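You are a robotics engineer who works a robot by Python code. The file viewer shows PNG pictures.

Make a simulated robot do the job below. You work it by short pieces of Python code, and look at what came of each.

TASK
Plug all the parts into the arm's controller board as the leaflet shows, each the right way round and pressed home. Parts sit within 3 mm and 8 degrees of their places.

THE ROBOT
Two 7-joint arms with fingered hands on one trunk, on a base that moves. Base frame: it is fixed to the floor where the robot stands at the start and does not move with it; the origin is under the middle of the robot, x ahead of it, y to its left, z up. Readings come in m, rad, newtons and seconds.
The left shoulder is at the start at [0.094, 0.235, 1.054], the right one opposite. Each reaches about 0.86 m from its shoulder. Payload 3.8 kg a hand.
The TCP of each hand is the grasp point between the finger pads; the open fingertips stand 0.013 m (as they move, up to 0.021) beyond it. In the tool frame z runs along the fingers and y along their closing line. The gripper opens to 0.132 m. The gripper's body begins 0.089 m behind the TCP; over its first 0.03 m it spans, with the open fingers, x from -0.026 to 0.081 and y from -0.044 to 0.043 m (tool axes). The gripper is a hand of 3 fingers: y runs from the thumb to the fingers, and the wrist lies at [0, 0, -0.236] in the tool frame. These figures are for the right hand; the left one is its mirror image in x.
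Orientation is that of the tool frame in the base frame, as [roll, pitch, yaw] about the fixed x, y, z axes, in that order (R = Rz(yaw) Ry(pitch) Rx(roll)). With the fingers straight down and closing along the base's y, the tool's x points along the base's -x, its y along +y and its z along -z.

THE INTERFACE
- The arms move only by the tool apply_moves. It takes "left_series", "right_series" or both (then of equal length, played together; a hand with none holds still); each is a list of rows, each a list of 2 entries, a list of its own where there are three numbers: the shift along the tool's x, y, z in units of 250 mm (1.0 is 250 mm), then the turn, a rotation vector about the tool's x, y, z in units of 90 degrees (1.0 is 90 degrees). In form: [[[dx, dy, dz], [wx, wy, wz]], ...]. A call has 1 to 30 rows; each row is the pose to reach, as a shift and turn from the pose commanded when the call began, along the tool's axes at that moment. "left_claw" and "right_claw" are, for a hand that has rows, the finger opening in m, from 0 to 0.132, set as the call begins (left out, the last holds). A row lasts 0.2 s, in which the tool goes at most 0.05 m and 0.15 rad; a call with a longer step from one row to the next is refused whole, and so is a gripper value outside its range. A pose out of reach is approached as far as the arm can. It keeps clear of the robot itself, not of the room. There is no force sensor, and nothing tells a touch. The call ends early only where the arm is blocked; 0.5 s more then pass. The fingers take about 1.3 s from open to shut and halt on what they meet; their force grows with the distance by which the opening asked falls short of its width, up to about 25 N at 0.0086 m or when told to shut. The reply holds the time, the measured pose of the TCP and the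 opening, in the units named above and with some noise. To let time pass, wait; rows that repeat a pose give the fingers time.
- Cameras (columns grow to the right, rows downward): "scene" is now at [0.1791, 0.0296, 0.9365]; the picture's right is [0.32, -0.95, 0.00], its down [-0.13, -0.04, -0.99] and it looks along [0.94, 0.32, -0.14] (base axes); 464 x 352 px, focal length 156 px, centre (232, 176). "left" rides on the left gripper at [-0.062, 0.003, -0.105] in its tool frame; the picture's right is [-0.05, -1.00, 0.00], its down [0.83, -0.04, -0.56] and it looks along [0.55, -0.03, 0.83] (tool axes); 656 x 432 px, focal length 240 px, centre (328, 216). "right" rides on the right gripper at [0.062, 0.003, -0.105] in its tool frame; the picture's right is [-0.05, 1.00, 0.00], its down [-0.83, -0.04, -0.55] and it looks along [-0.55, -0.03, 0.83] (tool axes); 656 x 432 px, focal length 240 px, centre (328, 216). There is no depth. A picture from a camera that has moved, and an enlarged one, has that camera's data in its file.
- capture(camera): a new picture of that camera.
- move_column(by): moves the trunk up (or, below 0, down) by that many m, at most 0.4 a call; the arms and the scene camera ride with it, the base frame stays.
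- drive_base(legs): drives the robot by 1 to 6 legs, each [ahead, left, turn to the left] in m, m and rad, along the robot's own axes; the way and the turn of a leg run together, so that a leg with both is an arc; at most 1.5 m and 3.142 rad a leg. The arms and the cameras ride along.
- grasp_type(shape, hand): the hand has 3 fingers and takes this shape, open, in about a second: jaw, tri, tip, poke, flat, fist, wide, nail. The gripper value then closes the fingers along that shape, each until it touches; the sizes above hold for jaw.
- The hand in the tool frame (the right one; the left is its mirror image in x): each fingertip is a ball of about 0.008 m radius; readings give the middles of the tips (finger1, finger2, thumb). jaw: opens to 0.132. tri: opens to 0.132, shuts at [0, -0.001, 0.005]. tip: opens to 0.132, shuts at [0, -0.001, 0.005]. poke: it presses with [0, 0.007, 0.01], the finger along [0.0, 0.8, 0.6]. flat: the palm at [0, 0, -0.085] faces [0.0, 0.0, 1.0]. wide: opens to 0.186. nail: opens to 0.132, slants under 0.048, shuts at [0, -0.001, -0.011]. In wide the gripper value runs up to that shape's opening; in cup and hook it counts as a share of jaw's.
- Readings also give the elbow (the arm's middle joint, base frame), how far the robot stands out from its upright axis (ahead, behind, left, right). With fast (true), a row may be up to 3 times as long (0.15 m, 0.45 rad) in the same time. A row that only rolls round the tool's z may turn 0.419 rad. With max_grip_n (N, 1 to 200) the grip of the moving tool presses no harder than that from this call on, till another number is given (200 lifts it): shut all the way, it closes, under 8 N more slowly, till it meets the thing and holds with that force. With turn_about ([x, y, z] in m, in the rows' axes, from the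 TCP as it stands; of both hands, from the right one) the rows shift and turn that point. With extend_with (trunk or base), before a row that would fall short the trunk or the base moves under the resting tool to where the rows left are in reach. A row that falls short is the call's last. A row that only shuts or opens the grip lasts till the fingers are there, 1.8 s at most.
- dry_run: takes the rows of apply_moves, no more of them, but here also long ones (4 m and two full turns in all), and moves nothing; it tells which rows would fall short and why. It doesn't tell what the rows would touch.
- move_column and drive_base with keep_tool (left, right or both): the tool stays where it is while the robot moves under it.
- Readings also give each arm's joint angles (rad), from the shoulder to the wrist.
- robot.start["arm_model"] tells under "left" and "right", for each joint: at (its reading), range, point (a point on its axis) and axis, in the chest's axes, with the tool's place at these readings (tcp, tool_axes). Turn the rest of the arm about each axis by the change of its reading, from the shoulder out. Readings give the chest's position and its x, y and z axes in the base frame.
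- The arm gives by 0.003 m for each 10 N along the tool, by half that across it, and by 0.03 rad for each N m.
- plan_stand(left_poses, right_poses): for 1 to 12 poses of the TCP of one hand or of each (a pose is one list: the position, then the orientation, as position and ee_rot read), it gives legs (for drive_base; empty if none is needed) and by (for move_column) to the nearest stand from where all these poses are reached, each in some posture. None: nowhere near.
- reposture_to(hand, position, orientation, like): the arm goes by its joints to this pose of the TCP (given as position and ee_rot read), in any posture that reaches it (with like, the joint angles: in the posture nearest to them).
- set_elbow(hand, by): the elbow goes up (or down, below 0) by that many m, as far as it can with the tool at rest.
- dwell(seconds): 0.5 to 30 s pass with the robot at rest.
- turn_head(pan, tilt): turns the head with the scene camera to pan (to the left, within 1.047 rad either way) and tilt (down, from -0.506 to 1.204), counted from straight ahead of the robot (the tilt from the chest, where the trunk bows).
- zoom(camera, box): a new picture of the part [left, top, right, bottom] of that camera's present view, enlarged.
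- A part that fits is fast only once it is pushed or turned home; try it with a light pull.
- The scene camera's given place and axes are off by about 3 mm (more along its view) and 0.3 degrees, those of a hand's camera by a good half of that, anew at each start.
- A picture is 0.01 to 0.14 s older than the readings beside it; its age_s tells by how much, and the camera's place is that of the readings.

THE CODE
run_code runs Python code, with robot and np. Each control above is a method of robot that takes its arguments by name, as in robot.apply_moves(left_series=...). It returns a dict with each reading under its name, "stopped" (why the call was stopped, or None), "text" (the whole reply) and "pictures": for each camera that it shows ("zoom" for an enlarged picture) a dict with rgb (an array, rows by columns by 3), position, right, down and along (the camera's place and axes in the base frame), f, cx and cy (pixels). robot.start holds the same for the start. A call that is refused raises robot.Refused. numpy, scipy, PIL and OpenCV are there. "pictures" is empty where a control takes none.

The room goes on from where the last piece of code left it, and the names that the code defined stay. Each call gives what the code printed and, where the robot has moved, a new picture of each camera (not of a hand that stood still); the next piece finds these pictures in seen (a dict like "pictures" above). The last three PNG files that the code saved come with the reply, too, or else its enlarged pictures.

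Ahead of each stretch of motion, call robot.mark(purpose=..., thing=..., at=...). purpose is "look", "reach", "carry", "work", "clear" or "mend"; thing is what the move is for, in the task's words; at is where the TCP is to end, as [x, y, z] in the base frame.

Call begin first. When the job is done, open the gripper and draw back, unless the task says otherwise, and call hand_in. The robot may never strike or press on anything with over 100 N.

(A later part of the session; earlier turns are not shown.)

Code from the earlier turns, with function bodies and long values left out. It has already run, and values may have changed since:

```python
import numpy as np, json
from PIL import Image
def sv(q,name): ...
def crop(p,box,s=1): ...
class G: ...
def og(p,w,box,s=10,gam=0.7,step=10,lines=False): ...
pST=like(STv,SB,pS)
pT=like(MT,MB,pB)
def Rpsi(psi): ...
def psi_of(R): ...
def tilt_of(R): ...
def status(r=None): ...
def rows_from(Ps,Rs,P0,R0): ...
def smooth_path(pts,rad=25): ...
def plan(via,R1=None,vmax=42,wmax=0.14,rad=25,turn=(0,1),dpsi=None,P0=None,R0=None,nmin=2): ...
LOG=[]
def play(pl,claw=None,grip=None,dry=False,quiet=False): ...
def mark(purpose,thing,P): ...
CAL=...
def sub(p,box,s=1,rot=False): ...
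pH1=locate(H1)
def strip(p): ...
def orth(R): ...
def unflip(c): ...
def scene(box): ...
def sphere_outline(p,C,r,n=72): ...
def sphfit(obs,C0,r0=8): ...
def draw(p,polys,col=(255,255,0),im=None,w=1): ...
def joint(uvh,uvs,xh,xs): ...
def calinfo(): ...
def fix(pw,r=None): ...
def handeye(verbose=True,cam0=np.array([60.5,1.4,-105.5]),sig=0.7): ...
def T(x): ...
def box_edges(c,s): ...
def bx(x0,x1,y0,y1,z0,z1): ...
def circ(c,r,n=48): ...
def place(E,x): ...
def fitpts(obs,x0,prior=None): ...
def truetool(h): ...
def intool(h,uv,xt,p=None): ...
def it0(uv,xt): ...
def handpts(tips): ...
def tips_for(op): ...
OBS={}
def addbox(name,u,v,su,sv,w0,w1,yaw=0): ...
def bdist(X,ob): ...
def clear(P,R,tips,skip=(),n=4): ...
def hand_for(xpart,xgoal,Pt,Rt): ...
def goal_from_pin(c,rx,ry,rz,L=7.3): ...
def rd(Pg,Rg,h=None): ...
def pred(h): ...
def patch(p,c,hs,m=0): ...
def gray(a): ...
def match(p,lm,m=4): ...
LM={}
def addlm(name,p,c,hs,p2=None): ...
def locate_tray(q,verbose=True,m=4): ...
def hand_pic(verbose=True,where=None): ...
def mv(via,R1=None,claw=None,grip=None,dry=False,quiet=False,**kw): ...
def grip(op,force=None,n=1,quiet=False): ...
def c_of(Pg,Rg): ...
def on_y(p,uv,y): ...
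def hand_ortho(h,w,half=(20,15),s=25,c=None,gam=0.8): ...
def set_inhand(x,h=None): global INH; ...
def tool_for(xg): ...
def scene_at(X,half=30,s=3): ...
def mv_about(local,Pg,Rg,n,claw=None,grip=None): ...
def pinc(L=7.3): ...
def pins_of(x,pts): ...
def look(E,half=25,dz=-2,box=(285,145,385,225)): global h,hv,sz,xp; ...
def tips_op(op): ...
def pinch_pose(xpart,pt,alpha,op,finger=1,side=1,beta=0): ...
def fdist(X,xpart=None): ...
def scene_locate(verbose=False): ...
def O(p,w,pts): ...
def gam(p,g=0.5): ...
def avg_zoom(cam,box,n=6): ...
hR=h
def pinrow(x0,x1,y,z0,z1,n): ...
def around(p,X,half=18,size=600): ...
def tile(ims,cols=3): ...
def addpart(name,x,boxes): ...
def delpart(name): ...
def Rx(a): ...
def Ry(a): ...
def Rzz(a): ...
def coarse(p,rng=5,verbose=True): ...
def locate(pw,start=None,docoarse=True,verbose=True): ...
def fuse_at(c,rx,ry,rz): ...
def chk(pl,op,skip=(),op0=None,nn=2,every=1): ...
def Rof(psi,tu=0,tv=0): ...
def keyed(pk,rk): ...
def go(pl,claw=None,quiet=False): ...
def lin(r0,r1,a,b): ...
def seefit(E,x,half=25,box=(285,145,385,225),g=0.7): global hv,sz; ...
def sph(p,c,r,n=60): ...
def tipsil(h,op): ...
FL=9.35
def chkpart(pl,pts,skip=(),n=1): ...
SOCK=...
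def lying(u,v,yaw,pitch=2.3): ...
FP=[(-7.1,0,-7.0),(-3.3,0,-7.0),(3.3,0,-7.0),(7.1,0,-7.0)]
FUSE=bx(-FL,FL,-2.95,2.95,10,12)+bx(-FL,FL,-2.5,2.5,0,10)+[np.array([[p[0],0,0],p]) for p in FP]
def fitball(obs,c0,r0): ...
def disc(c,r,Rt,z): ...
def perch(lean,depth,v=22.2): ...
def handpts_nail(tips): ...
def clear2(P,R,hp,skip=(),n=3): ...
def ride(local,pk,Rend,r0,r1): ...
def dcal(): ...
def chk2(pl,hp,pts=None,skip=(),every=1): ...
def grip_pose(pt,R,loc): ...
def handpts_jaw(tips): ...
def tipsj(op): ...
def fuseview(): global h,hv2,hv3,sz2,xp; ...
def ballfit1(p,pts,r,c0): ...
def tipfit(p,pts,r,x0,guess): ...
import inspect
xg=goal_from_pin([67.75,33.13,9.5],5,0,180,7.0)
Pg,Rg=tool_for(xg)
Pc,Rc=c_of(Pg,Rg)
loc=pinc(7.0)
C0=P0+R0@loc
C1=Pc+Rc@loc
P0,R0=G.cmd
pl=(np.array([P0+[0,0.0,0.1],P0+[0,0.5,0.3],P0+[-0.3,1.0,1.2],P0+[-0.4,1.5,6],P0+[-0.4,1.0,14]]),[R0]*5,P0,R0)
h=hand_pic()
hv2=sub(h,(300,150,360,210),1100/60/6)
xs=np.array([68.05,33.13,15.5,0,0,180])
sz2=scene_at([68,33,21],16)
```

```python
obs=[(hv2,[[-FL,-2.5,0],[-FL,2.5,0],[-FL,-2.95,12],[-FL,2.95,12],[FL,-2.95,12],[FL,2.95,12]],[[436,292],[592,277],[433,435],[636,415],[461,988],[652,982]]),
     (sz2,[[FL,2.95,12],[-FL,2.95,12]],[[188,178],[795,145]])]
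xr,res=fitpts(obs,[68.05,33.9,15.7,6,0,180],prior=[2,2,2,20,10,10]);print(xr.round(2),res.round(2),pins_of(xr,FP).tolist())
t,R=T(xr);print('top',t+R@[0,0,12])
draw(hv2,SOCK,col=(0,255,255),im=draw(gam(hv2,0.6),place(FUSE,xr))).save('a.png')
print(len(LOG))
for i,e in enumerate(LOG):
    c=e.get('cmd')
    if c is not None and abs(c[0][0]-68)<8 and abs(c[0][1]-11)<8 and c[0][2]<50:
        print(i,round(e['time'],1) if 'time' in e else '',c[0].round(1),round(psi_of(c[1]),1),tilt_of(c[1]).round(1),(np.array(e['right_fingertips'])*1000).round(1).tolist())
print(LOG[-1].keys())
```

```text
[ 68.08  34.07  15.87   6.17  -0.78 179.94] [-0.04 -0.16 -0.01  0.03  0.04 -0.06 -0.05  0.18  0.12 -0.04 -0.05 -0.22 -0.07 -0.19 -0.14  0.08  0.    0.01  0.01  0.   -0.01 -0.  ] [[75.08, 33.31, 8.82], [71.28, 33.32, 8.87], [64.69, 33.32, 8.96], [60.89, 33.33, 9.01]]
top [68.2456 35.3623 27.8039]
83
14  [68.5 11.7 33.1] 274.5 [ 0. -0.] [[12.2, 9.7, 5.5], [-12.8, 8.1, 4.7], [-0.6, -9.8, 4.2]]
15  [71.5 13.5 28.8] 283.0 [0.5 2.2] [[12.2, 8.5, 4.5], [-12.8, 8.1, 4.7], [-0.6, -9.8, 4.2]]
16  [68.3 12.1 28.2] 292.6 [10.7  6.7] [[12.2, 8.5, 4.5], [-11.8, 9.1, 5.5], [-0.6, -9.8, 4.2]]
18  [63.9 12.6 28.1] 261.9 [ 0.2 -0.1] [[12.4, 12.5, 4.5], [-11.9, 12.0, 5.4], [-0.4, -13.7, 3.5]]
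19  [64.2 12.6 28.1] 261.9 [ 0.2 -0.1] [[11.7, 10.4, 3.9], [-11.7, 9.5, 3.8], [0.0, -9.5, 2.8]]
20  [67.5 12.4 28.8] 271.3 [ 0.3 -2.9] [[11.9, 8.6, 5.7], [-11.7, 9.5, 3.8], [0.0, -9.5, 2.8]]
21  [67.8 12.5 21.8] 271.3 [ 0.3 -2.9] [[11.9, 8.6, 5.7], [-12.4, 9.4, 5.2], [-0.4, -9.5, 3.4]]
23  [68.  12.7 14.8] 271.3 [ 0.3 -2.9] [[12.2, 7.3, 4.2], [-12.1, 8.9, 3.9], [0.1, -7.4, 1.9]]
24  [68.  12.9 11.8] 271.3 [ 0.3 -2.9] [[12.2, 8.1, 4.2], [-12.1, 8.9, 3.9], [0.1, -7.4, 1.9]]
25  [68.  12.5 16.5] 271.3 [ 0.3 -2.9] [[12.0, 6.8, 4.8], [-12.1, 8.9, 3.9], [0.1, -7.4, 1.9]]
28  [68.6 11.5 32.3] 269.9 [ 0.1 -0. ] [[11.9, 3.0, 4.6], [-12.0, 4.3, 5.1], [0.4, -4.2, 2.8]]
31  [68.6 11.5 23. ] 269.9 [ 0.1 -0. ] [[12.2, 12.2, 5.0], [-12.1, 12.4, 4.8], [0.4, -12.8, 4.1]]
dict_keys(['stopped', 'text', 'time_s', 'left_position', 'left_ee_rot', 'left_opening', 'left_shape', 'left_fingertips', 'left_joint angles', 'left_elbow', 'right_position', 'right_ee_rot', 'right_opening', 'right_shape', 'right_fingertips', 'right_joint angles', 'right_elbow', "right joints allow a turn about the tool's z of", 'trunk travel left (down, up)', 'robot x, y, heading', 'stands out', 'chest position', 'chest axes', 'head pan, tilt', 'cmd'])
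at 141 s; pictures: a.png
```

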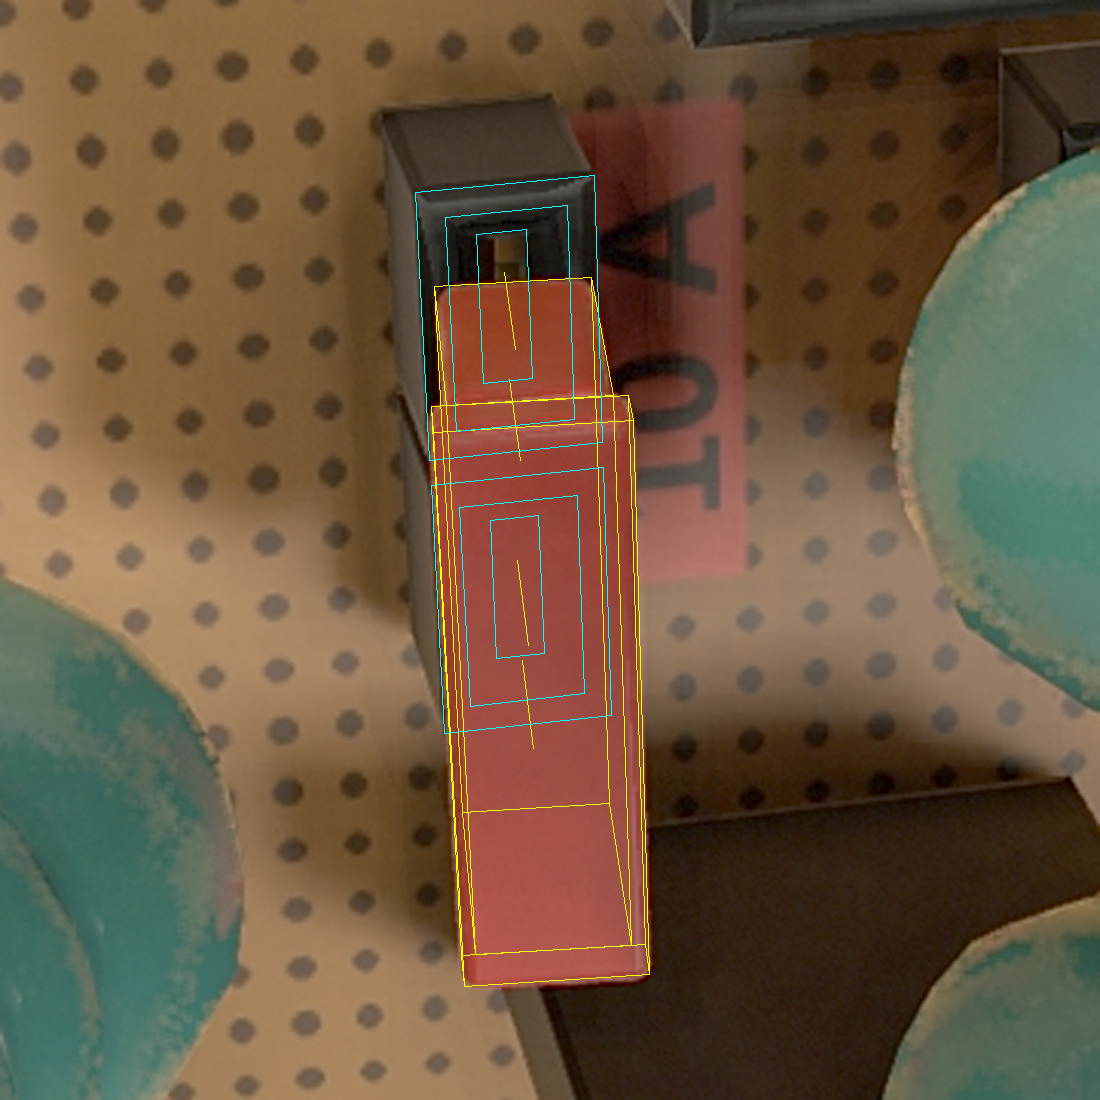

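```python
for i in range(24,36):
    e=LOG[i];c=e.get('cmd')
    print(i,e['time_s'],None if c is None else (c[0].round(1),round(psi_of(c[1]),1),tilt_of(c[1]).round(1)),round(e['right_opening']*1000,1),(np.array(e['right_fingertips'])*1000).round(1).tolist())
for c in CAL:
    if c['cmd'] is not None and abs(c['cmd'][0][0]-68)<8 and abs(c['cmd'][0][1]-11)<8 and c['cmd'][0][2]<50:
        P,R=truetool(c['pb']);print(round(c['r']['time_s'],1),c['cmd'][0].round(1),P.round(1),round(psi_of(R),1),tilt_of(R).round(1),(np.array(c['r']['right_fingertips'])*1000).round(1).tolist())
print({k:v for k,v in OBS.items() if k.startswith('sdisp') or k=='yellow'})
sv(crop(seen['scene'],(150,120,230,200),6) if False else gam(sz2,0.55),'b.png')
```

```text
24 45.1 (array([68. , 12.9, 11.8]), np.float64(271.3), array([ 0.3, -2.9])) 4.0 [[12.2, 8.1, 4.2], [-12.1, 8.9, 3.9], [0.1, -7.4, 1.9]]
25 45.6 (array([68. , 12.5, 16.5]), np.float64(271.3), array([ 0.3, -2.9])) 4.0 [[12.0, 6.8, 4.8], [-12.1, 8.9, 3.9], [0.1, -7.4, 1.9]]
26 47.9 None 10.9 [[12.1, 12.4, 5.9], [-12.6, 12.1, 5.2], [-0.5, -13.4, 2.5]]
27 49.9 None 0.0 [[11.9, 3.0, 4.6], [-12.2, 2.9, 3.9], [-0.2, -4.2, 1.7]]
28 50.5 (array([68.6, 11.5, 32.3]), np.float64(269.9), array([ 0.1, -0. ])) 0.0 [[11.9, 3.0, 4.6], [-12.0, 4.3, 5.1], [0.4, -4.2, 2.8]]
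29 52.7 None 9.5 [[11.9, 13.1, 5.6], [-12.1, 13.2, 5.4], [0.7, -13.4, 3.6]]
30 54.8 None 5.3 [[11.5, 9.0, 4.9], [-11.7, 10.5, 5.0], [-0.2, -10.4, 3.0]]
31 55.9 (array([68.6, 11.5, 23. ]), np.float64(269.9), array([ 0.1, -0. ])) 10.7 [[12.2, 12.2, 5.0], [-12.1, 12.4, 4.8], [0.4, -12.8, 4.1]]
32 62.0 (array([219.7, -92.4,  24.3]), np.float64(90.0), array([-0., -0.])) 12.4 [[11.8, 12.5, 5.2], [-11.9, 14.0, 4.1], [0.3, -14.0, 4.0]]
33 63.7 (array([219.3, -92.5,   3.7]), np.float64(89.9), array([0.2, 4.3])) 7.8 [[11.8, 11.8, 5.7], [-12.0, 12.5, 5.5], [-0.4, -12.9, 4.5]]
34 64.2 (array([219.7, -92.5,   3.7]), np.float64(89.9), array([0.2, 4.3])) 7.8 [[11.8, 11.8, 5.7], [-12.0, 12.5, 5.5], [-0.4, -12.9, 4.5]]
35 64.9 (array([219.7, -92.5,   3.7]), np.float64(89.9), array([0.2, 4.3])) 7.0 [[11.9, 9.8, 3.6], [-11.5, 10.6, 5.2], [0.0, -9.3, 2.5]]
Traceback (most recent call last):
  File "code159", line 5, in <module>
    if c['cmd'] is not None and abs(c['cmd'][0][0]-68)<8 and abs(c['cmd'][0][1]-11)<8 and c['cmd'][0][2]<50:
       ~^^^^^^^
KeyError: 'cmd'
at 141 s; pictures: none, as the robot has not moved
```

```python
for c in CAL:
    cm=c.get('cmd')
    if cm is not None and abs(cm[0][0]-68)<8 and abs(cm[0][1]-11)<8 and cm[0][2]<50:
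        P,R=truetool(c['pb']);print(round(c['r']['time_s'],1),cm[0].round(1),P.round(1),round(psi_of(R),1),tilt_of(R).round(1),(np.array(c['r']['right_fingertips'])*1000).round(1).tolist())
print({k:v for k,v in OBS.items() if k.startswith('sdisp') or k=='yellow'})
print(LOG[27]['text']); print(LOG[28]['text'])
sv(gam(sz2,0.55),'b.png')
```

```text
33.0 [68.5 11.7 33.1] [67.1 10.4 33.9] 274.6 [-0.3 -0.2] [[12.2, 9.7, 5.5], [-12.8, 8.1, 4.7], [-0.6, -9.8, 4.2]]
33.9 [71.5 13.5 28.8] [70.8 12.5 30.5] 283.0 [0.3 2.1] [[12.2, 8.5, 4.5], [-12.8, 8.1, 4.7], [-0.6, -9.8, 4.2]]
35.0 [68.3 12.1 28.2] [67.8 12.  30.3] 292.6 [10.5  6.6] [[12.2, 8.5, 4.5], [-11.8, 9.1, 5.5], [-0.6, -9.8, 4.2]]
36.9 [64.8 12.  28.1] [65.2 11.6 29.6] 263.2 [ 0.1 -0.1] [[12.4, 12.5, 4.5], [-11.9, 12.0, 5.4], [-0.4, -13.7, 3.5]]
37.7 [63.9 12.6 28.1] [63.4 12.1 29.9] 262.0 [ 0.1 -0.1] [[12.4, 12.5, 4.5], [-11.9, 12.0, 5.4], [-0.4, -13.7, 3.5]]
38.6 [64.2 12.6 28.1] [64.3 11.8 29.9] 261.9 [ 0.1 -0.1] [[11.7, 10.4, 3.9], [-11.7, 9.5, 3.8], [0.0, -9.5, 2.8]]
39.5 [67.5 12.4 28.8] [67.8 11.2 30.9] 271.6 [ 0.3 -2.8] [[11.9, 8.6, 5.7], [-11.7, 9.5, 3.8], [0.0, -9.5, 2.8]]
41.2 [67.8 12.5 21.8] [68.2 12.2 23.7] 271.4 [ 0.1 -2.9] [[11.9, 8.6, 5.7], [-12.4, 9.4, 5.2], [-0.4, -9.5, 3.4]]
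43.1 [67.8 12.2 17.8] [68.  11.7 21.8] 271.4 [ 0.1 -2.8] [[12.0, 8.7, 4.5], [-11.8, 6.9, 3.6], [0.3, -8.6, 2.8]]
44.0 [68.  12.7 14.8] [68.3 11.8 20.8] 271.4 [ 0.  -2.8] [[12.2, 7.3, 4.2], [-12.1, 8.9, 3.9], [0.1, -7.4, 1.9]]
45.1 [68.  12.9 11.8] [68.3 12.2 18.5] 271.4 [ 0.1 -2.9] [[12.2, 8.1, 4.2], [-12.1, 8.9, 3.9], [0.1, -7.4, 1.9]]
47.9 [67.8 11.9 37.5] [67.2 11.9 39.8] 269.9 [0.1 0. ] [[12.1, 12.4, 5.9], [-12.6, 12.1, 5.2], [-0.5, -13.4, 2.5]]
49.9 [68.6 11.2 21.3] [68.  10.5 31.6] 270.0 [-0.1  0.2] [[11.9, 3.0, 4.6], [-12.2, 2.9, 3.9], [-0.2, -4.2, 1.7]]
52.7 [68.6 11.5 21. ] [67.8 10.9 22.5] 270.0 [ 0.1 -0. ] [[11.9, 13.1, 5.6], [-12.1, 13.2, 5.4], [0.7, -13.4, 3.6]]
54.8 [68.6 11.5 23. ] [68.1 11.3 23.7] 270.0 [ 0.1 -0. ] [[11.5, 9.0, 4.9], [-11.7, 10.5, 5.0], [-0.2, -10.4, 3.0]]
{'sdispL': (array([46.  , 22.2 , 11.75]), array([ 2.95, 11.35, 11.75]), 0), 'sdispR': (array([90.  , 22.2 , 11.75]), array([ 3.  ,  7.4 , 11.75]), 0), 'yellow': (array([68.05, 11.13, 14.5 ]), array([9.55, 2.9 , 6.  ]), 0)}
time_s: 49.9
left_position: [0.7368, 0.7934, 1.0414]
left_ee_rot: [-3.141, 0.001, 2.974]
left_opening: 0.132
left_shape: jaw
left_fingertips: [[-0.0121, 0.0744, 0.0046], [0.0122, 0.074, 0.0055], [0.0, -0.0748, 0.004]]
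left_joint angles: [1.958, 1.695, -0.883, 1.74, -1.225, 2.009, -0.934]
left_elbow: [0.5336, 0.967, 1.14]
right_position: [0.6731, 0.355, 0.876]
right_ee_rot: [-3.14, 0.004, -1.744]
right_opening: 0.0
right_shape: jaw
right_fingertips: [[0.0119, 0.003, 0.0046], [-0.0122, 0.0029, 0.0039], [-0.0002, -0.0042, 0.0017]]
right_joint angles: [2.035, 0.909, -1.22, 1.895, 1.695, -1.63, -1.691]
right_elbow: [0.5607, 0.0817, 1.0906]
right joints allow a turn about the tool's z of: [4.712, -1.222]
trunk travel left (down, up): [-0.35, 0.132]
robot x, y, heading: [0.2306, 0.4905, -0.166]
stands out: [0.534, 0.28, 0.587, 0.407]
chest position: [0.2755, 0.4819, 1.049]
chest axes: [[0.8618, -0.1476, -0.4853], [0.1688, 0.9856, 0.0], [0.4783, -0.0819, 0.8743]]
head pan, tilt: [-0.351, 0.298]
time_s: 50.5
left_position: [0.736, 0.7941, 1.0405]
left_ee_rot: [-3.141, 0.0, 2.974]
left_opening: 0.132
left_shape: jaw
left_fingertips: [[-0.0121, 0.0744, 0.0046], [0.0122, 0.074, 0.0055], [0.0, -0.0748, 0.004]]
left_joint angles: [1.96, 1.695, -0.883, 1.74, -1.225, 2.011, -0.934]
left_elbow: [0.5324, 0.9659, 1.1427]
right_position: [0.6732, 0.3549, 0.8765]
right_ee_rot: [3.138, 0.001, -1.742]
right_opening: 0.0
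right_shape: jaw
right_fingertips: [[0.0119, 0.003, 0.0046], [-0.012, 0.0043, 0.0051], [0.0004, -0.0042, 0.0028]]
right_joint angles: [2.037, 0.908, -1.218, 1.89, 1.702, -1.639, -1.691]
right_elbow: [0.5604, 0.0782, 1.0895]
right joints allow a turn about the tool's z of: [4.712, -1.222]
trunk travel left (down, up): [-0.35, 0.132]
robot x, y, heading: [0.2306, 0.4905, -0.166]
stands out: [0.535, 0.28, 0.587, 0.407]
chest position: [0.2765, 0.4827, 1.0471]
chest axes: [[0.861, -0.1474, -0.4868], [0.1686, 0.9857, -0.0001], [0.4798, -0.082, 0.8735]]
head pan, tilt: [-0.351, 0.298]
at 141 s; pictures: b.png
```

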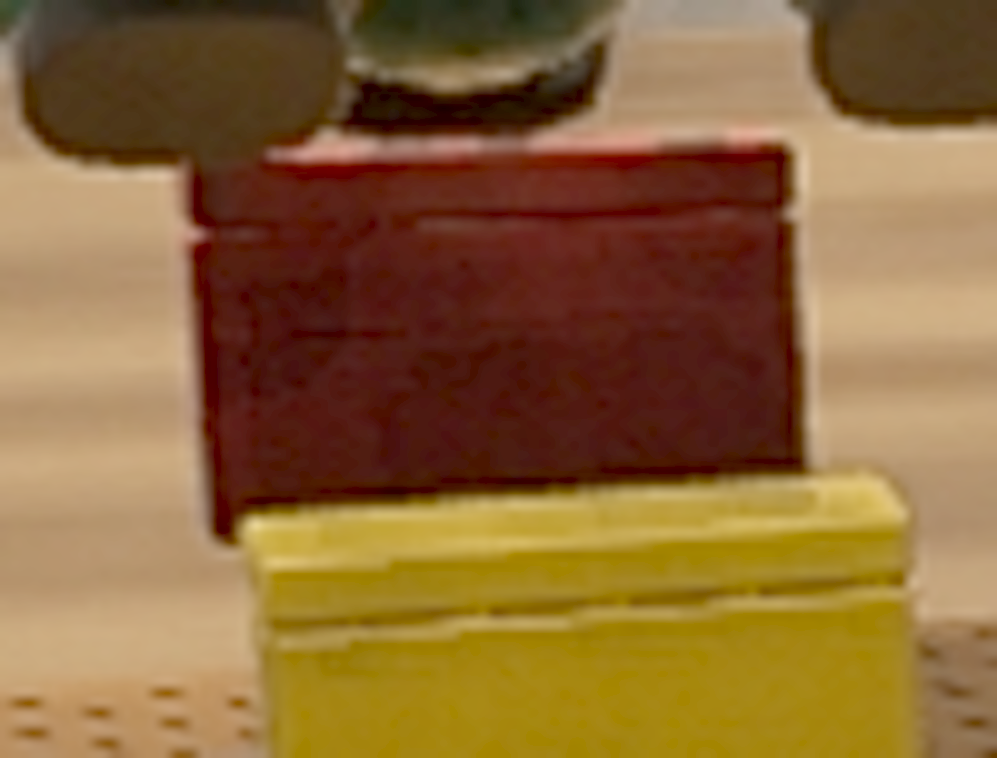

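```python
d=np.array([0.2,-0.3,1.9])
Pg=np.array([68.2,34.7,41.5]);Pc=Pg-d
pl=keyed([(1,G.cmd[0]+[0,-0.4,3.5]),(3,Pc+[0,0,5]),(4,Pc+[0,0,4]),(6,Pc)],lin(0,3,[psi_of(G.cmd[1]),*tilt_of(G.cmd[1])],[269.9,0,0]))
mark('work','red fuse',[68.05,32.6,31.6]);go(pl,claw=1.0)
def topview(xs,box=(300,150,360,210)):
    global h,hv2,sz2
    h=hand_pic();hv2=sub(h,box,1100/(box[2]-box[0])/6)
    draw(hv2,SOCK,col=(0,255,255),im=draw(gam(hv2,0.6),place(FUSE,xs))).save('a.png')
    scene_locate();sz2=scene_at([68,33,21],16);draw(gam(sz2,0.55),place(FUSE,xs)).save('b.png')
    print((np.array(G.r['right_fingertips'])*1000).round(1).tolist())
topview(xr)
```

```text
rows 6 max step 3.5 mm 0.080 rad
t 142.3 P [68.24 36.32 38.82] psi 269.89 tilt [ 0.06 -0.44] open 0.1 stopped None q [ 2.04  0.89 -1.22  1.79  1.7  -1.66 -1.77]
board fix nh 2348 dpos [ 0.23 -2.4   1.59] drot [2.7 1.6 2.8]
true tool [68.29 34.03 40.51] psi 270.05 tilt [-0.04 -0.28] true-cmd [ 0.29 -0.97  0.91]
[[11.6, 1.1, 2.9], [-11.8, 0.6, 2.8], [0.3, -1.9, 1.0]]
at 142 s; pictures: scene, right, a.png, b.png
```

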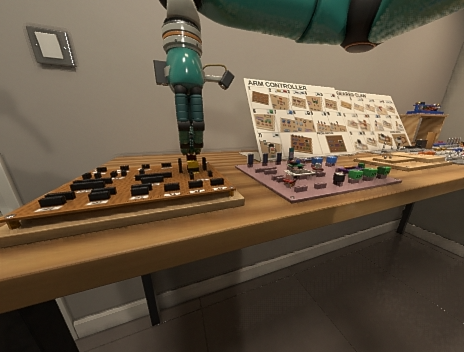

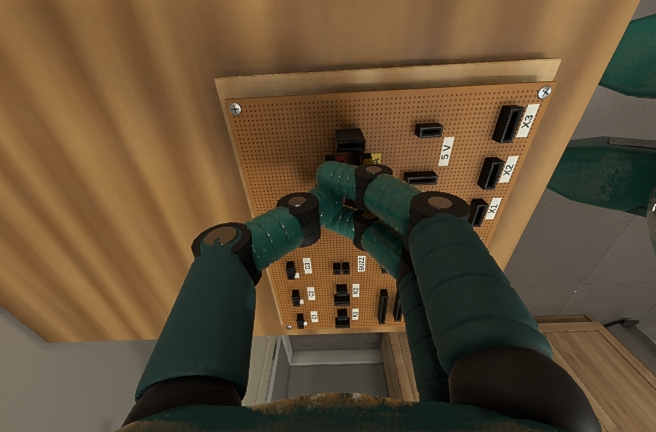

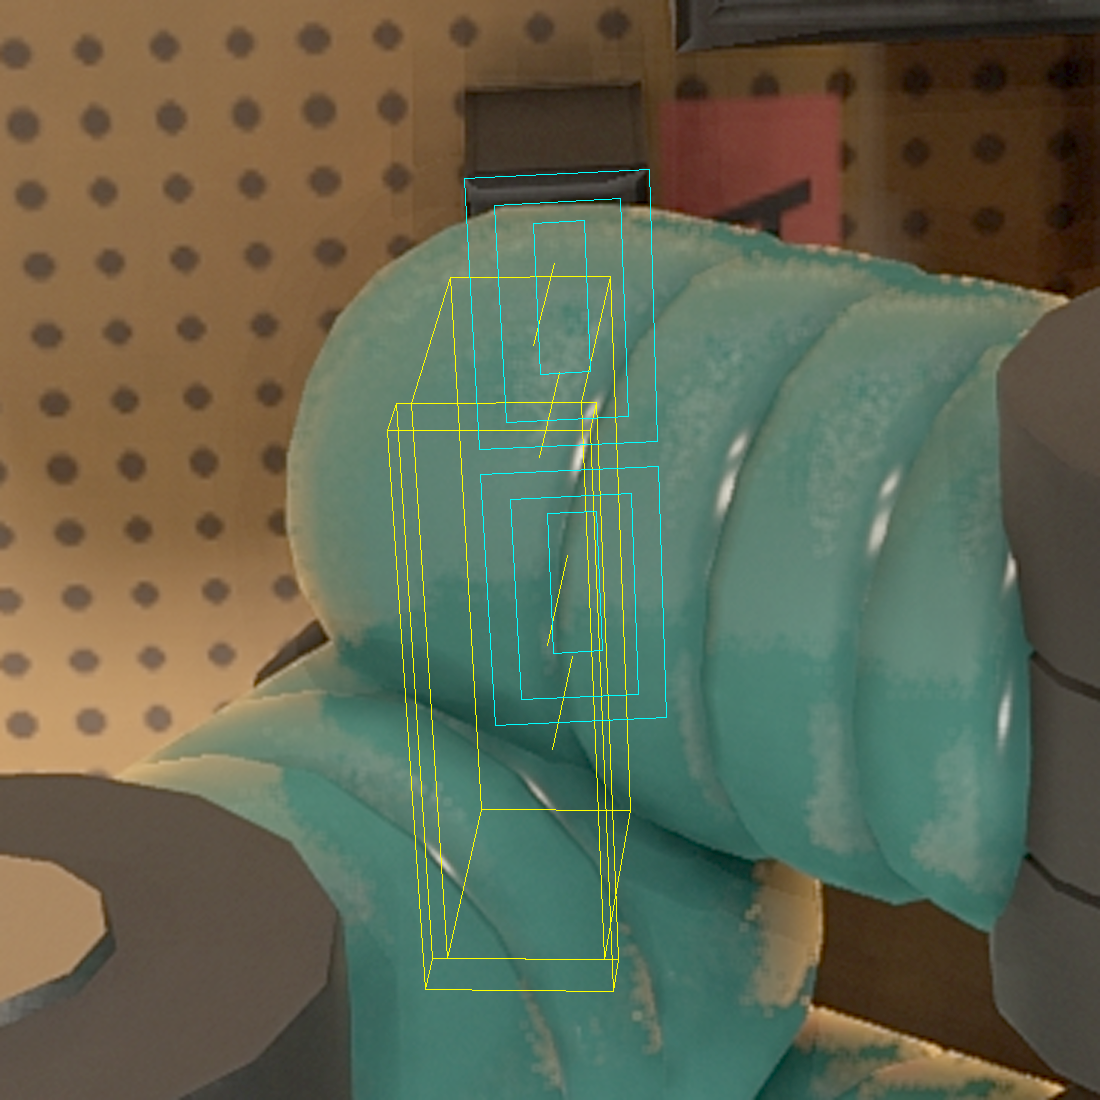

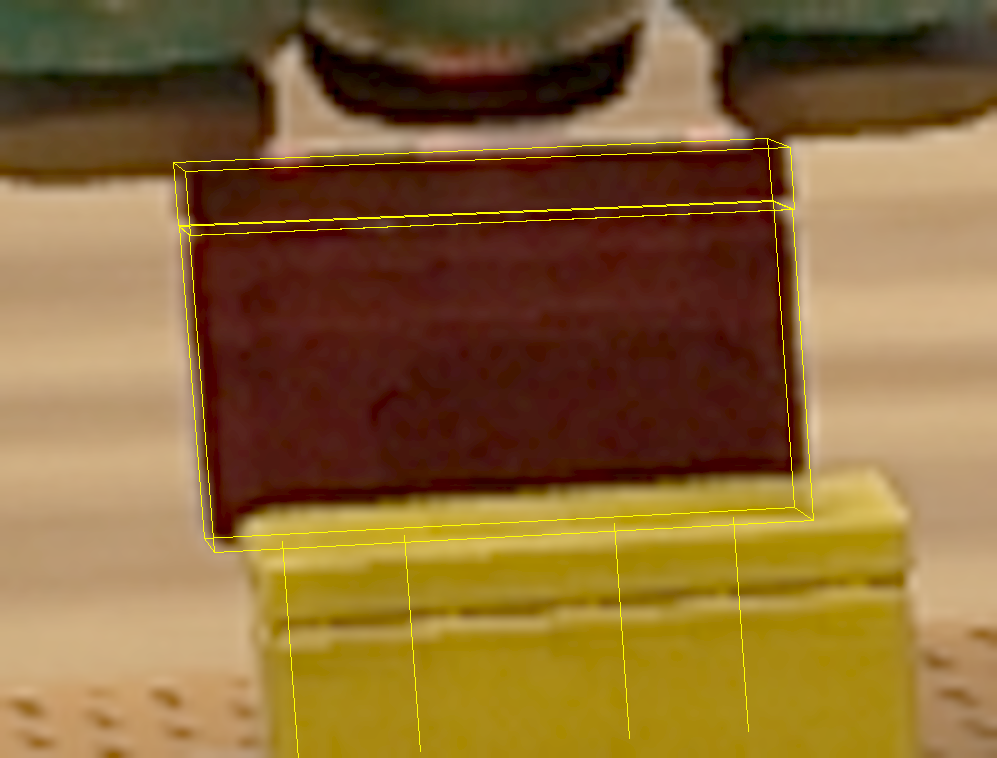

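```python
P0,R0=G.cmd
pl=(np.array([P0+[0,0,-1.5],P0+[0,-0.4,-3.5],P0+[0,-0.9,-6],P0+[0,-1.3,-8.5]]),[R0]*4,P0,R0)
go(pl)
topview(np.array([68.05,33.13,12.5,0,0,180]))
```

```text
t 143.5 P [69.18 33.85 35.52] psi 269.94 tilt [-0.06 -0.15] open 0.1 stopped None q [ 2.04  0.89 -1.22  1.8   1.69 -1.65 -1.76]
board fix nh 2340 dpos [-1.07 -1.27  0.7 ] drot [ 3.  -0.2  0.5]
true tool [68.13 32.87 36.21] psi 269.97 tilt [-0.04  0.02] true-cmd [ 0.13 -0.83  5.11]
[[12.3, 0.3, 3.1], [-11.4, 0.3, 3.2], [0.3, -1.9, 1.0]]
at 144 s; pictures: scene, right, a.png, b.png
```

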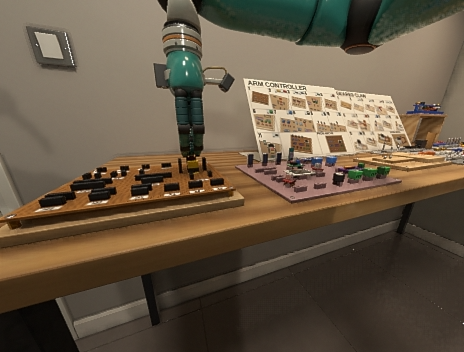

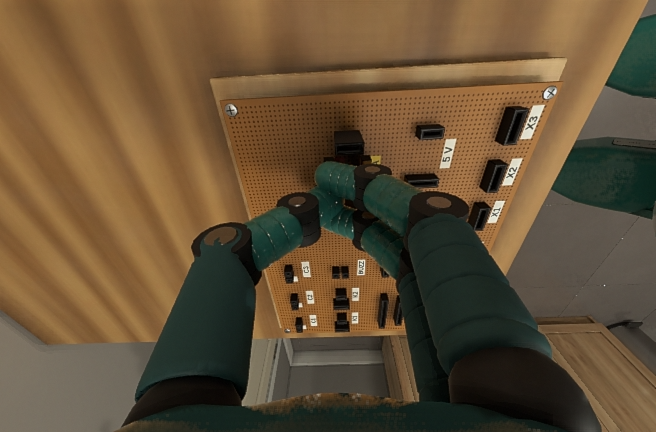

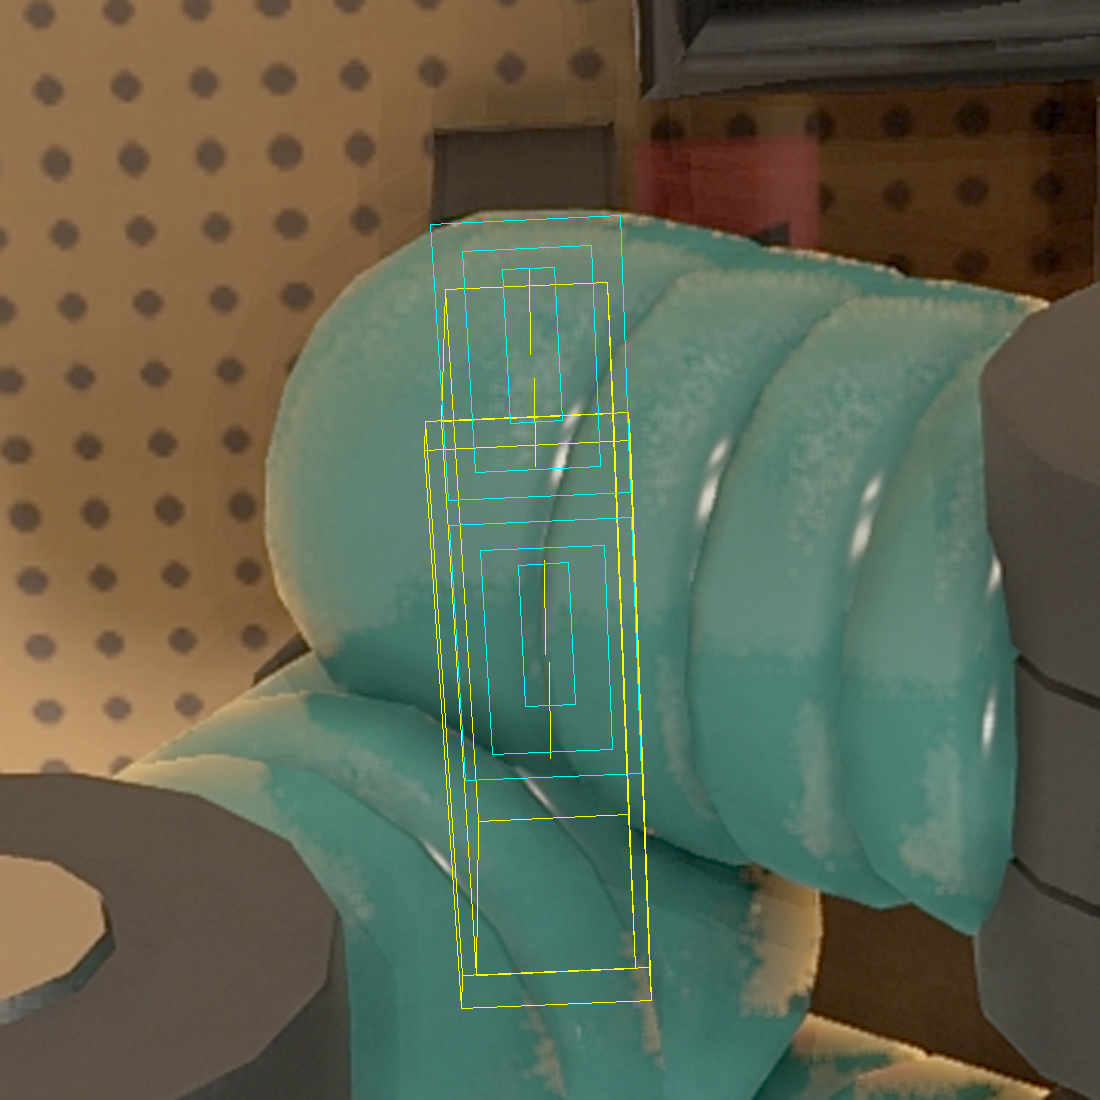

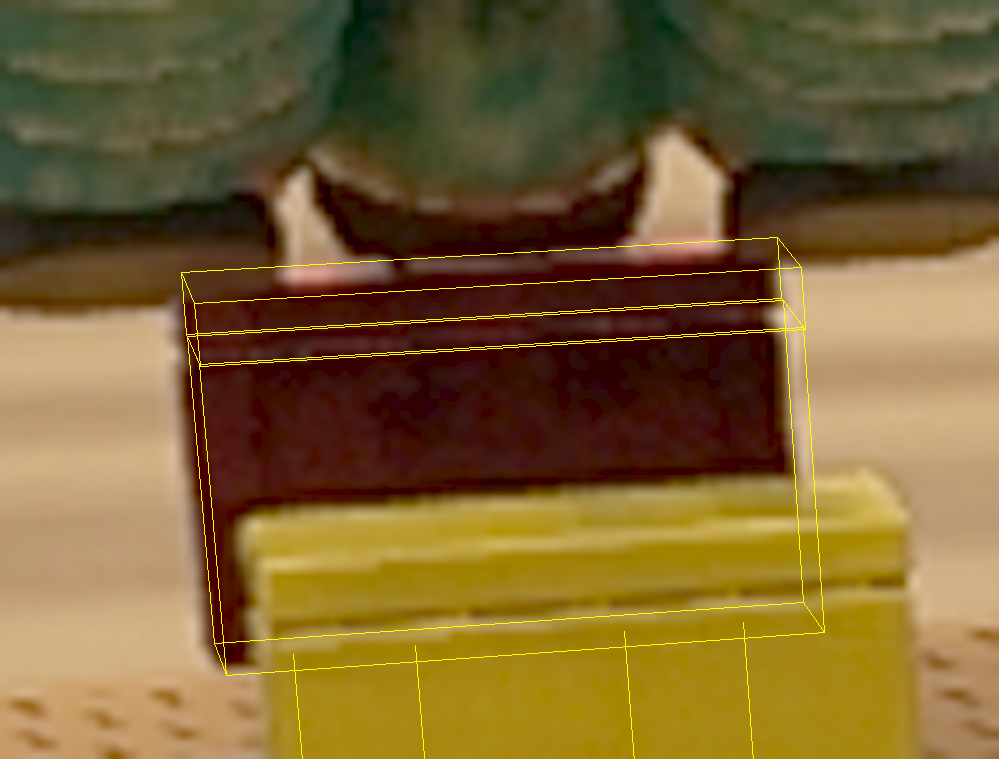

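```python
P0,R0=G.cmd
pl=(np.array([P0+[0,-0.3,-2.5],P0+[0,-0.5,-5],P0+[0,-0.6,-7.5],P0+[0,-0.6,-9.3]]),[R0]*4,P0,R0)
go(pl)
topview(np.array([68.05,33.13,8.5,0,0,180]))
```

```text
t 144.5 P [67.88 33.11 31.22] psi 269.83 tilt [-0.11  0.21] open 0.1 stopped None q [ 2.03  0.89 -1.22  1.81  1.68 -1.64 -1.76]
board fix nh 2383 dpos [-0.14 -0.77  0.77] drot [-0.3 -0.9  1.7]
true tool [67.83 32.2  31.93] psi 269.93 tilt [-0.06  0.19] true-cmd [-0.17 -0.9  10.13]
[[12.3, 0.3, 3.1], [-11.4, 0.3, 3.2], [0.3, -1.9, 1.0]]
at 145 s; pictures: scene, right, a.png, b.png
```

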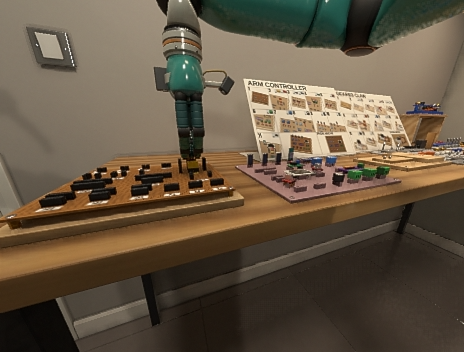

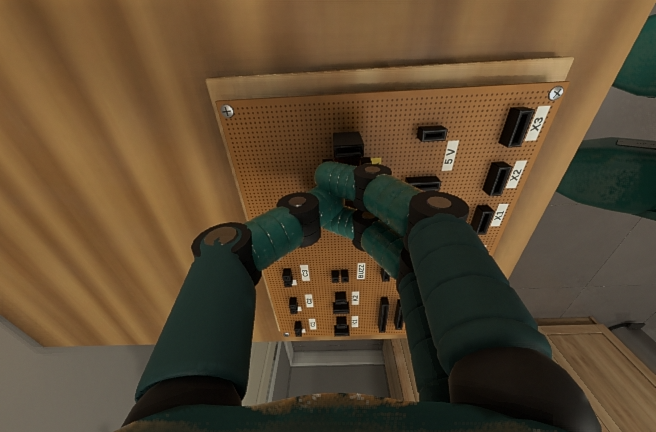

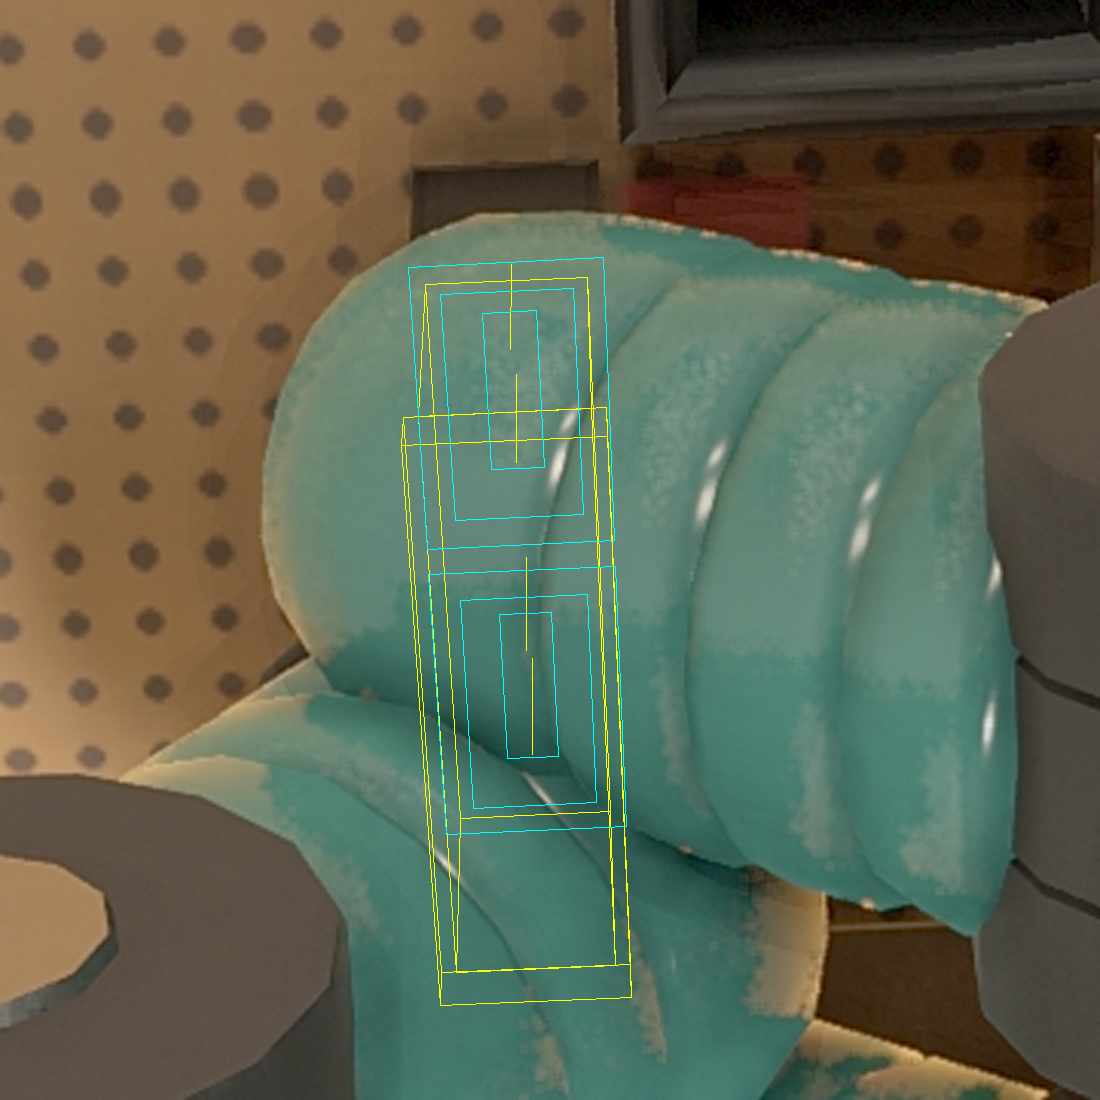

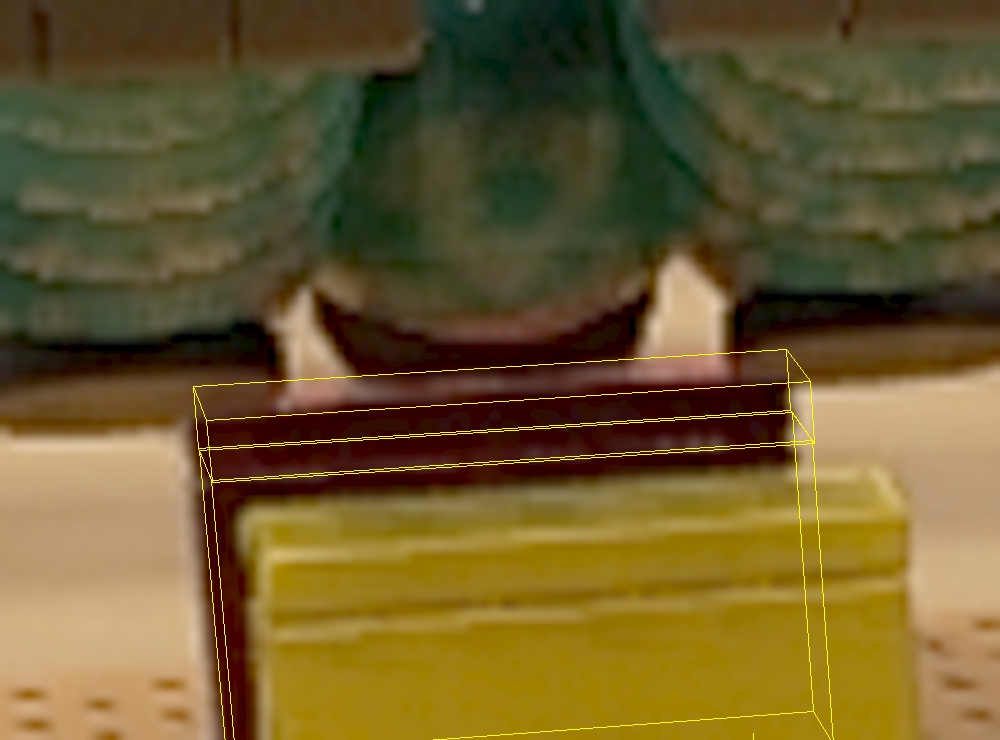

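```python
addbox_src=inspect.getsource(addbox); print(addbox_src)
for n in ['pT','pH1','hbefore','hR','pST','R1','pB','pB2']:
    p=globals()[n]
    try: print(n,p['rgb'].shape,p['position'].round(1),np.round(p['along'],2),round(p['f']))
    except Exception as e: print(n,type(p))
print(OBS.keys());print(LM.keys())
sv(gam(sz2,0.6),'b.png')
```

```text
pT (864, 1312, 3) [  80.6 -145.5  412.7] [ 0.03  0.55 -0.83] 1443
pH1 (2592, 3936, 3) [315.8 -94.7 160.8] [-0.55  0.03 -0.83] 1443
hbefore (2592, 3936, 3) [320.6 -94.1 109.5] [-0.56  0.03 -0.83] 1443
hR (2592, 3936, 3) [159.4 -91.2 130.7] [ 0.55 -0.03 -0.83] 1443
pST (1408, 1856, 3) [  41.6 -271.3   75.3] [ 0.32  0.9  -0.29] 1871
R1 <class 'numpy.ndarray'>
pB (864, 1312, 3) [  80.6 -145.5  412.7] [ 0.03  0.55 -0.83] 1443
pB2 (2592, 3936, 3) [ 22.4 102.5 159.4] [ 0.32 -0.46 -0.83] 1443
dict_keys(['sdispL', 'sdispR', 'sF10', 'sF20', 's5Va', 's5Vb', 'sRAD', 'sSVa', 'sSVb', 'sCPa', 'sCPb', 'sBZ', 'sC0', 'sC1', 'sC2', 'sK0a', 'sK0b', 'sK1a', 'sK1b', 'sM0a', 'sM0b', 'sM1a', 'sM1b', 'sM2a', 'sM2b', 'sX0', 'sX1', 'sX2', 'board', 'tray', 'yelholder', 'buzz', 'term0', 'term1', 'term2', 'disp', 'yellow', 'drv0.0', 'drv0.1', 'drv1.0', 'drv1.1', 'drv2.0', 'drv2.1', 'redholder', 'cap0', 'cap1', 'cap2', 'h1', 'h2', 'hD0a', 'hD0b', 'hD1a', 'hD1b', 'hD2a', 'hD2b', 'buck', 'buck.1', 'buck.2', 'rel0', 'rel1'])
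dict_keys(['buzz', 'scrFL', 'buckL', 'buckR', 'dispL', 'dispR', 'dispO', 'cap0', 'cap1', 'cap2', 'h1', 'h2', 'h3', 'h4', 'term0', 'term1', 'term2', 'rel0', 'rel1', 'purA', 'purB', 'scrBL', 'scrFR', 'h5', 'h6'])
at 145 s; pictures: b.png
```

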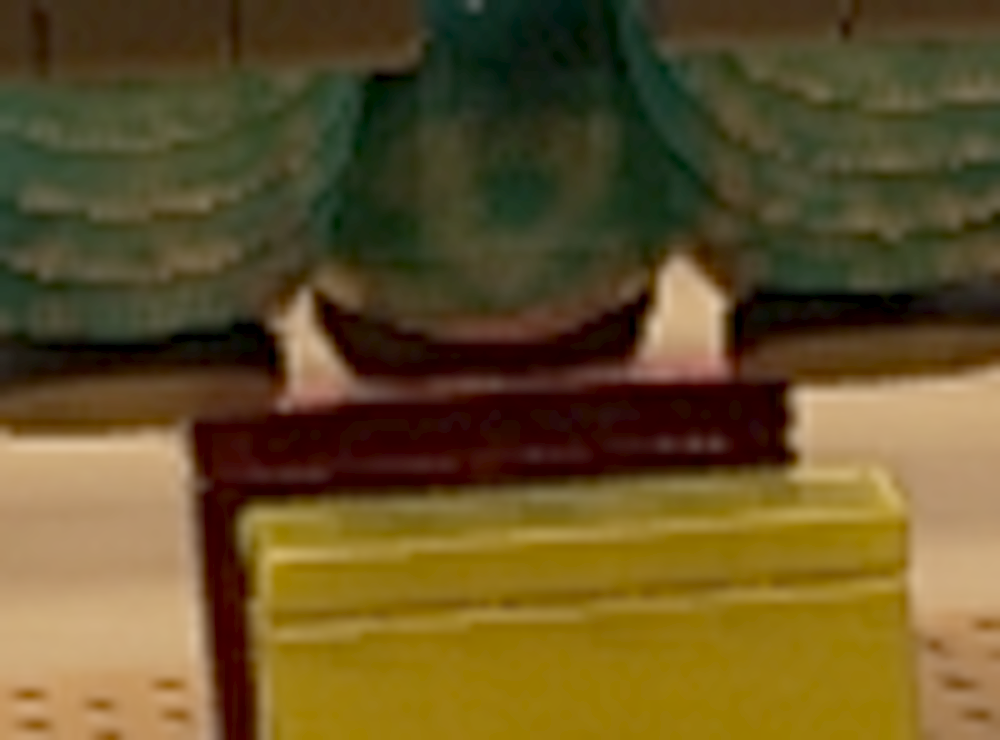

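```python
addbox('red',68.05,33.13,19.1,5.9,8.5,20.5)
ims=[around(p,[402,-45,-7],55,750) for p in (pT,pH1,hR,pST)]
tile([gam(i,0.7) for i in ims],2).save('a.png')
og(pT,-6.9,(190,-115,450,105),5.5).save('b.png')
og(pH1,-6.9,(340,-110,450,30),9).save('c.png')
```

```text
Traceback (most recent call last):
  File "code165", line 3, in <module>
    tile([gam(i,0.7) for i in ims],2).save('a.png')
    ~~~~^^^^^^^^^^^^^^^^^^^^^^^^^^^^^
  File "code68", line 11, in tile
    w=max(i.size[0] for i in ims);h_=max(i.size[1] for i in ims);rows=(len(ims)+cols-1)//cols
  File "code68", line 11, in <genexpr>
    w=max(i.size[0] for i in ims);h_=max(i.size[1] for i in ims);rows=(len(ims)+cols-1)//cols
          ^^^^^^
AttributeError: 'dict' object has no attribute 'size'
at 145 s; pictures: none, as the robot has not moved
```

```python
I=lambda p,g=0.7:Image.fromarray(gam(p,g)['rgb'])
ims=[around(p,[402,-45,-7],55,750) for p in (pT,pH1,hR,pST)]
tile([I(i) for i in ims],2).save('a.png')
og(pT,-6.9,(190,-115,450,105),5.5).save('b.png')
og(pH1,-6.9,(340,-110,450,30),9).save('c.png')
```

```text
at 145 s; pictures: a.png, b.png, c.png
```

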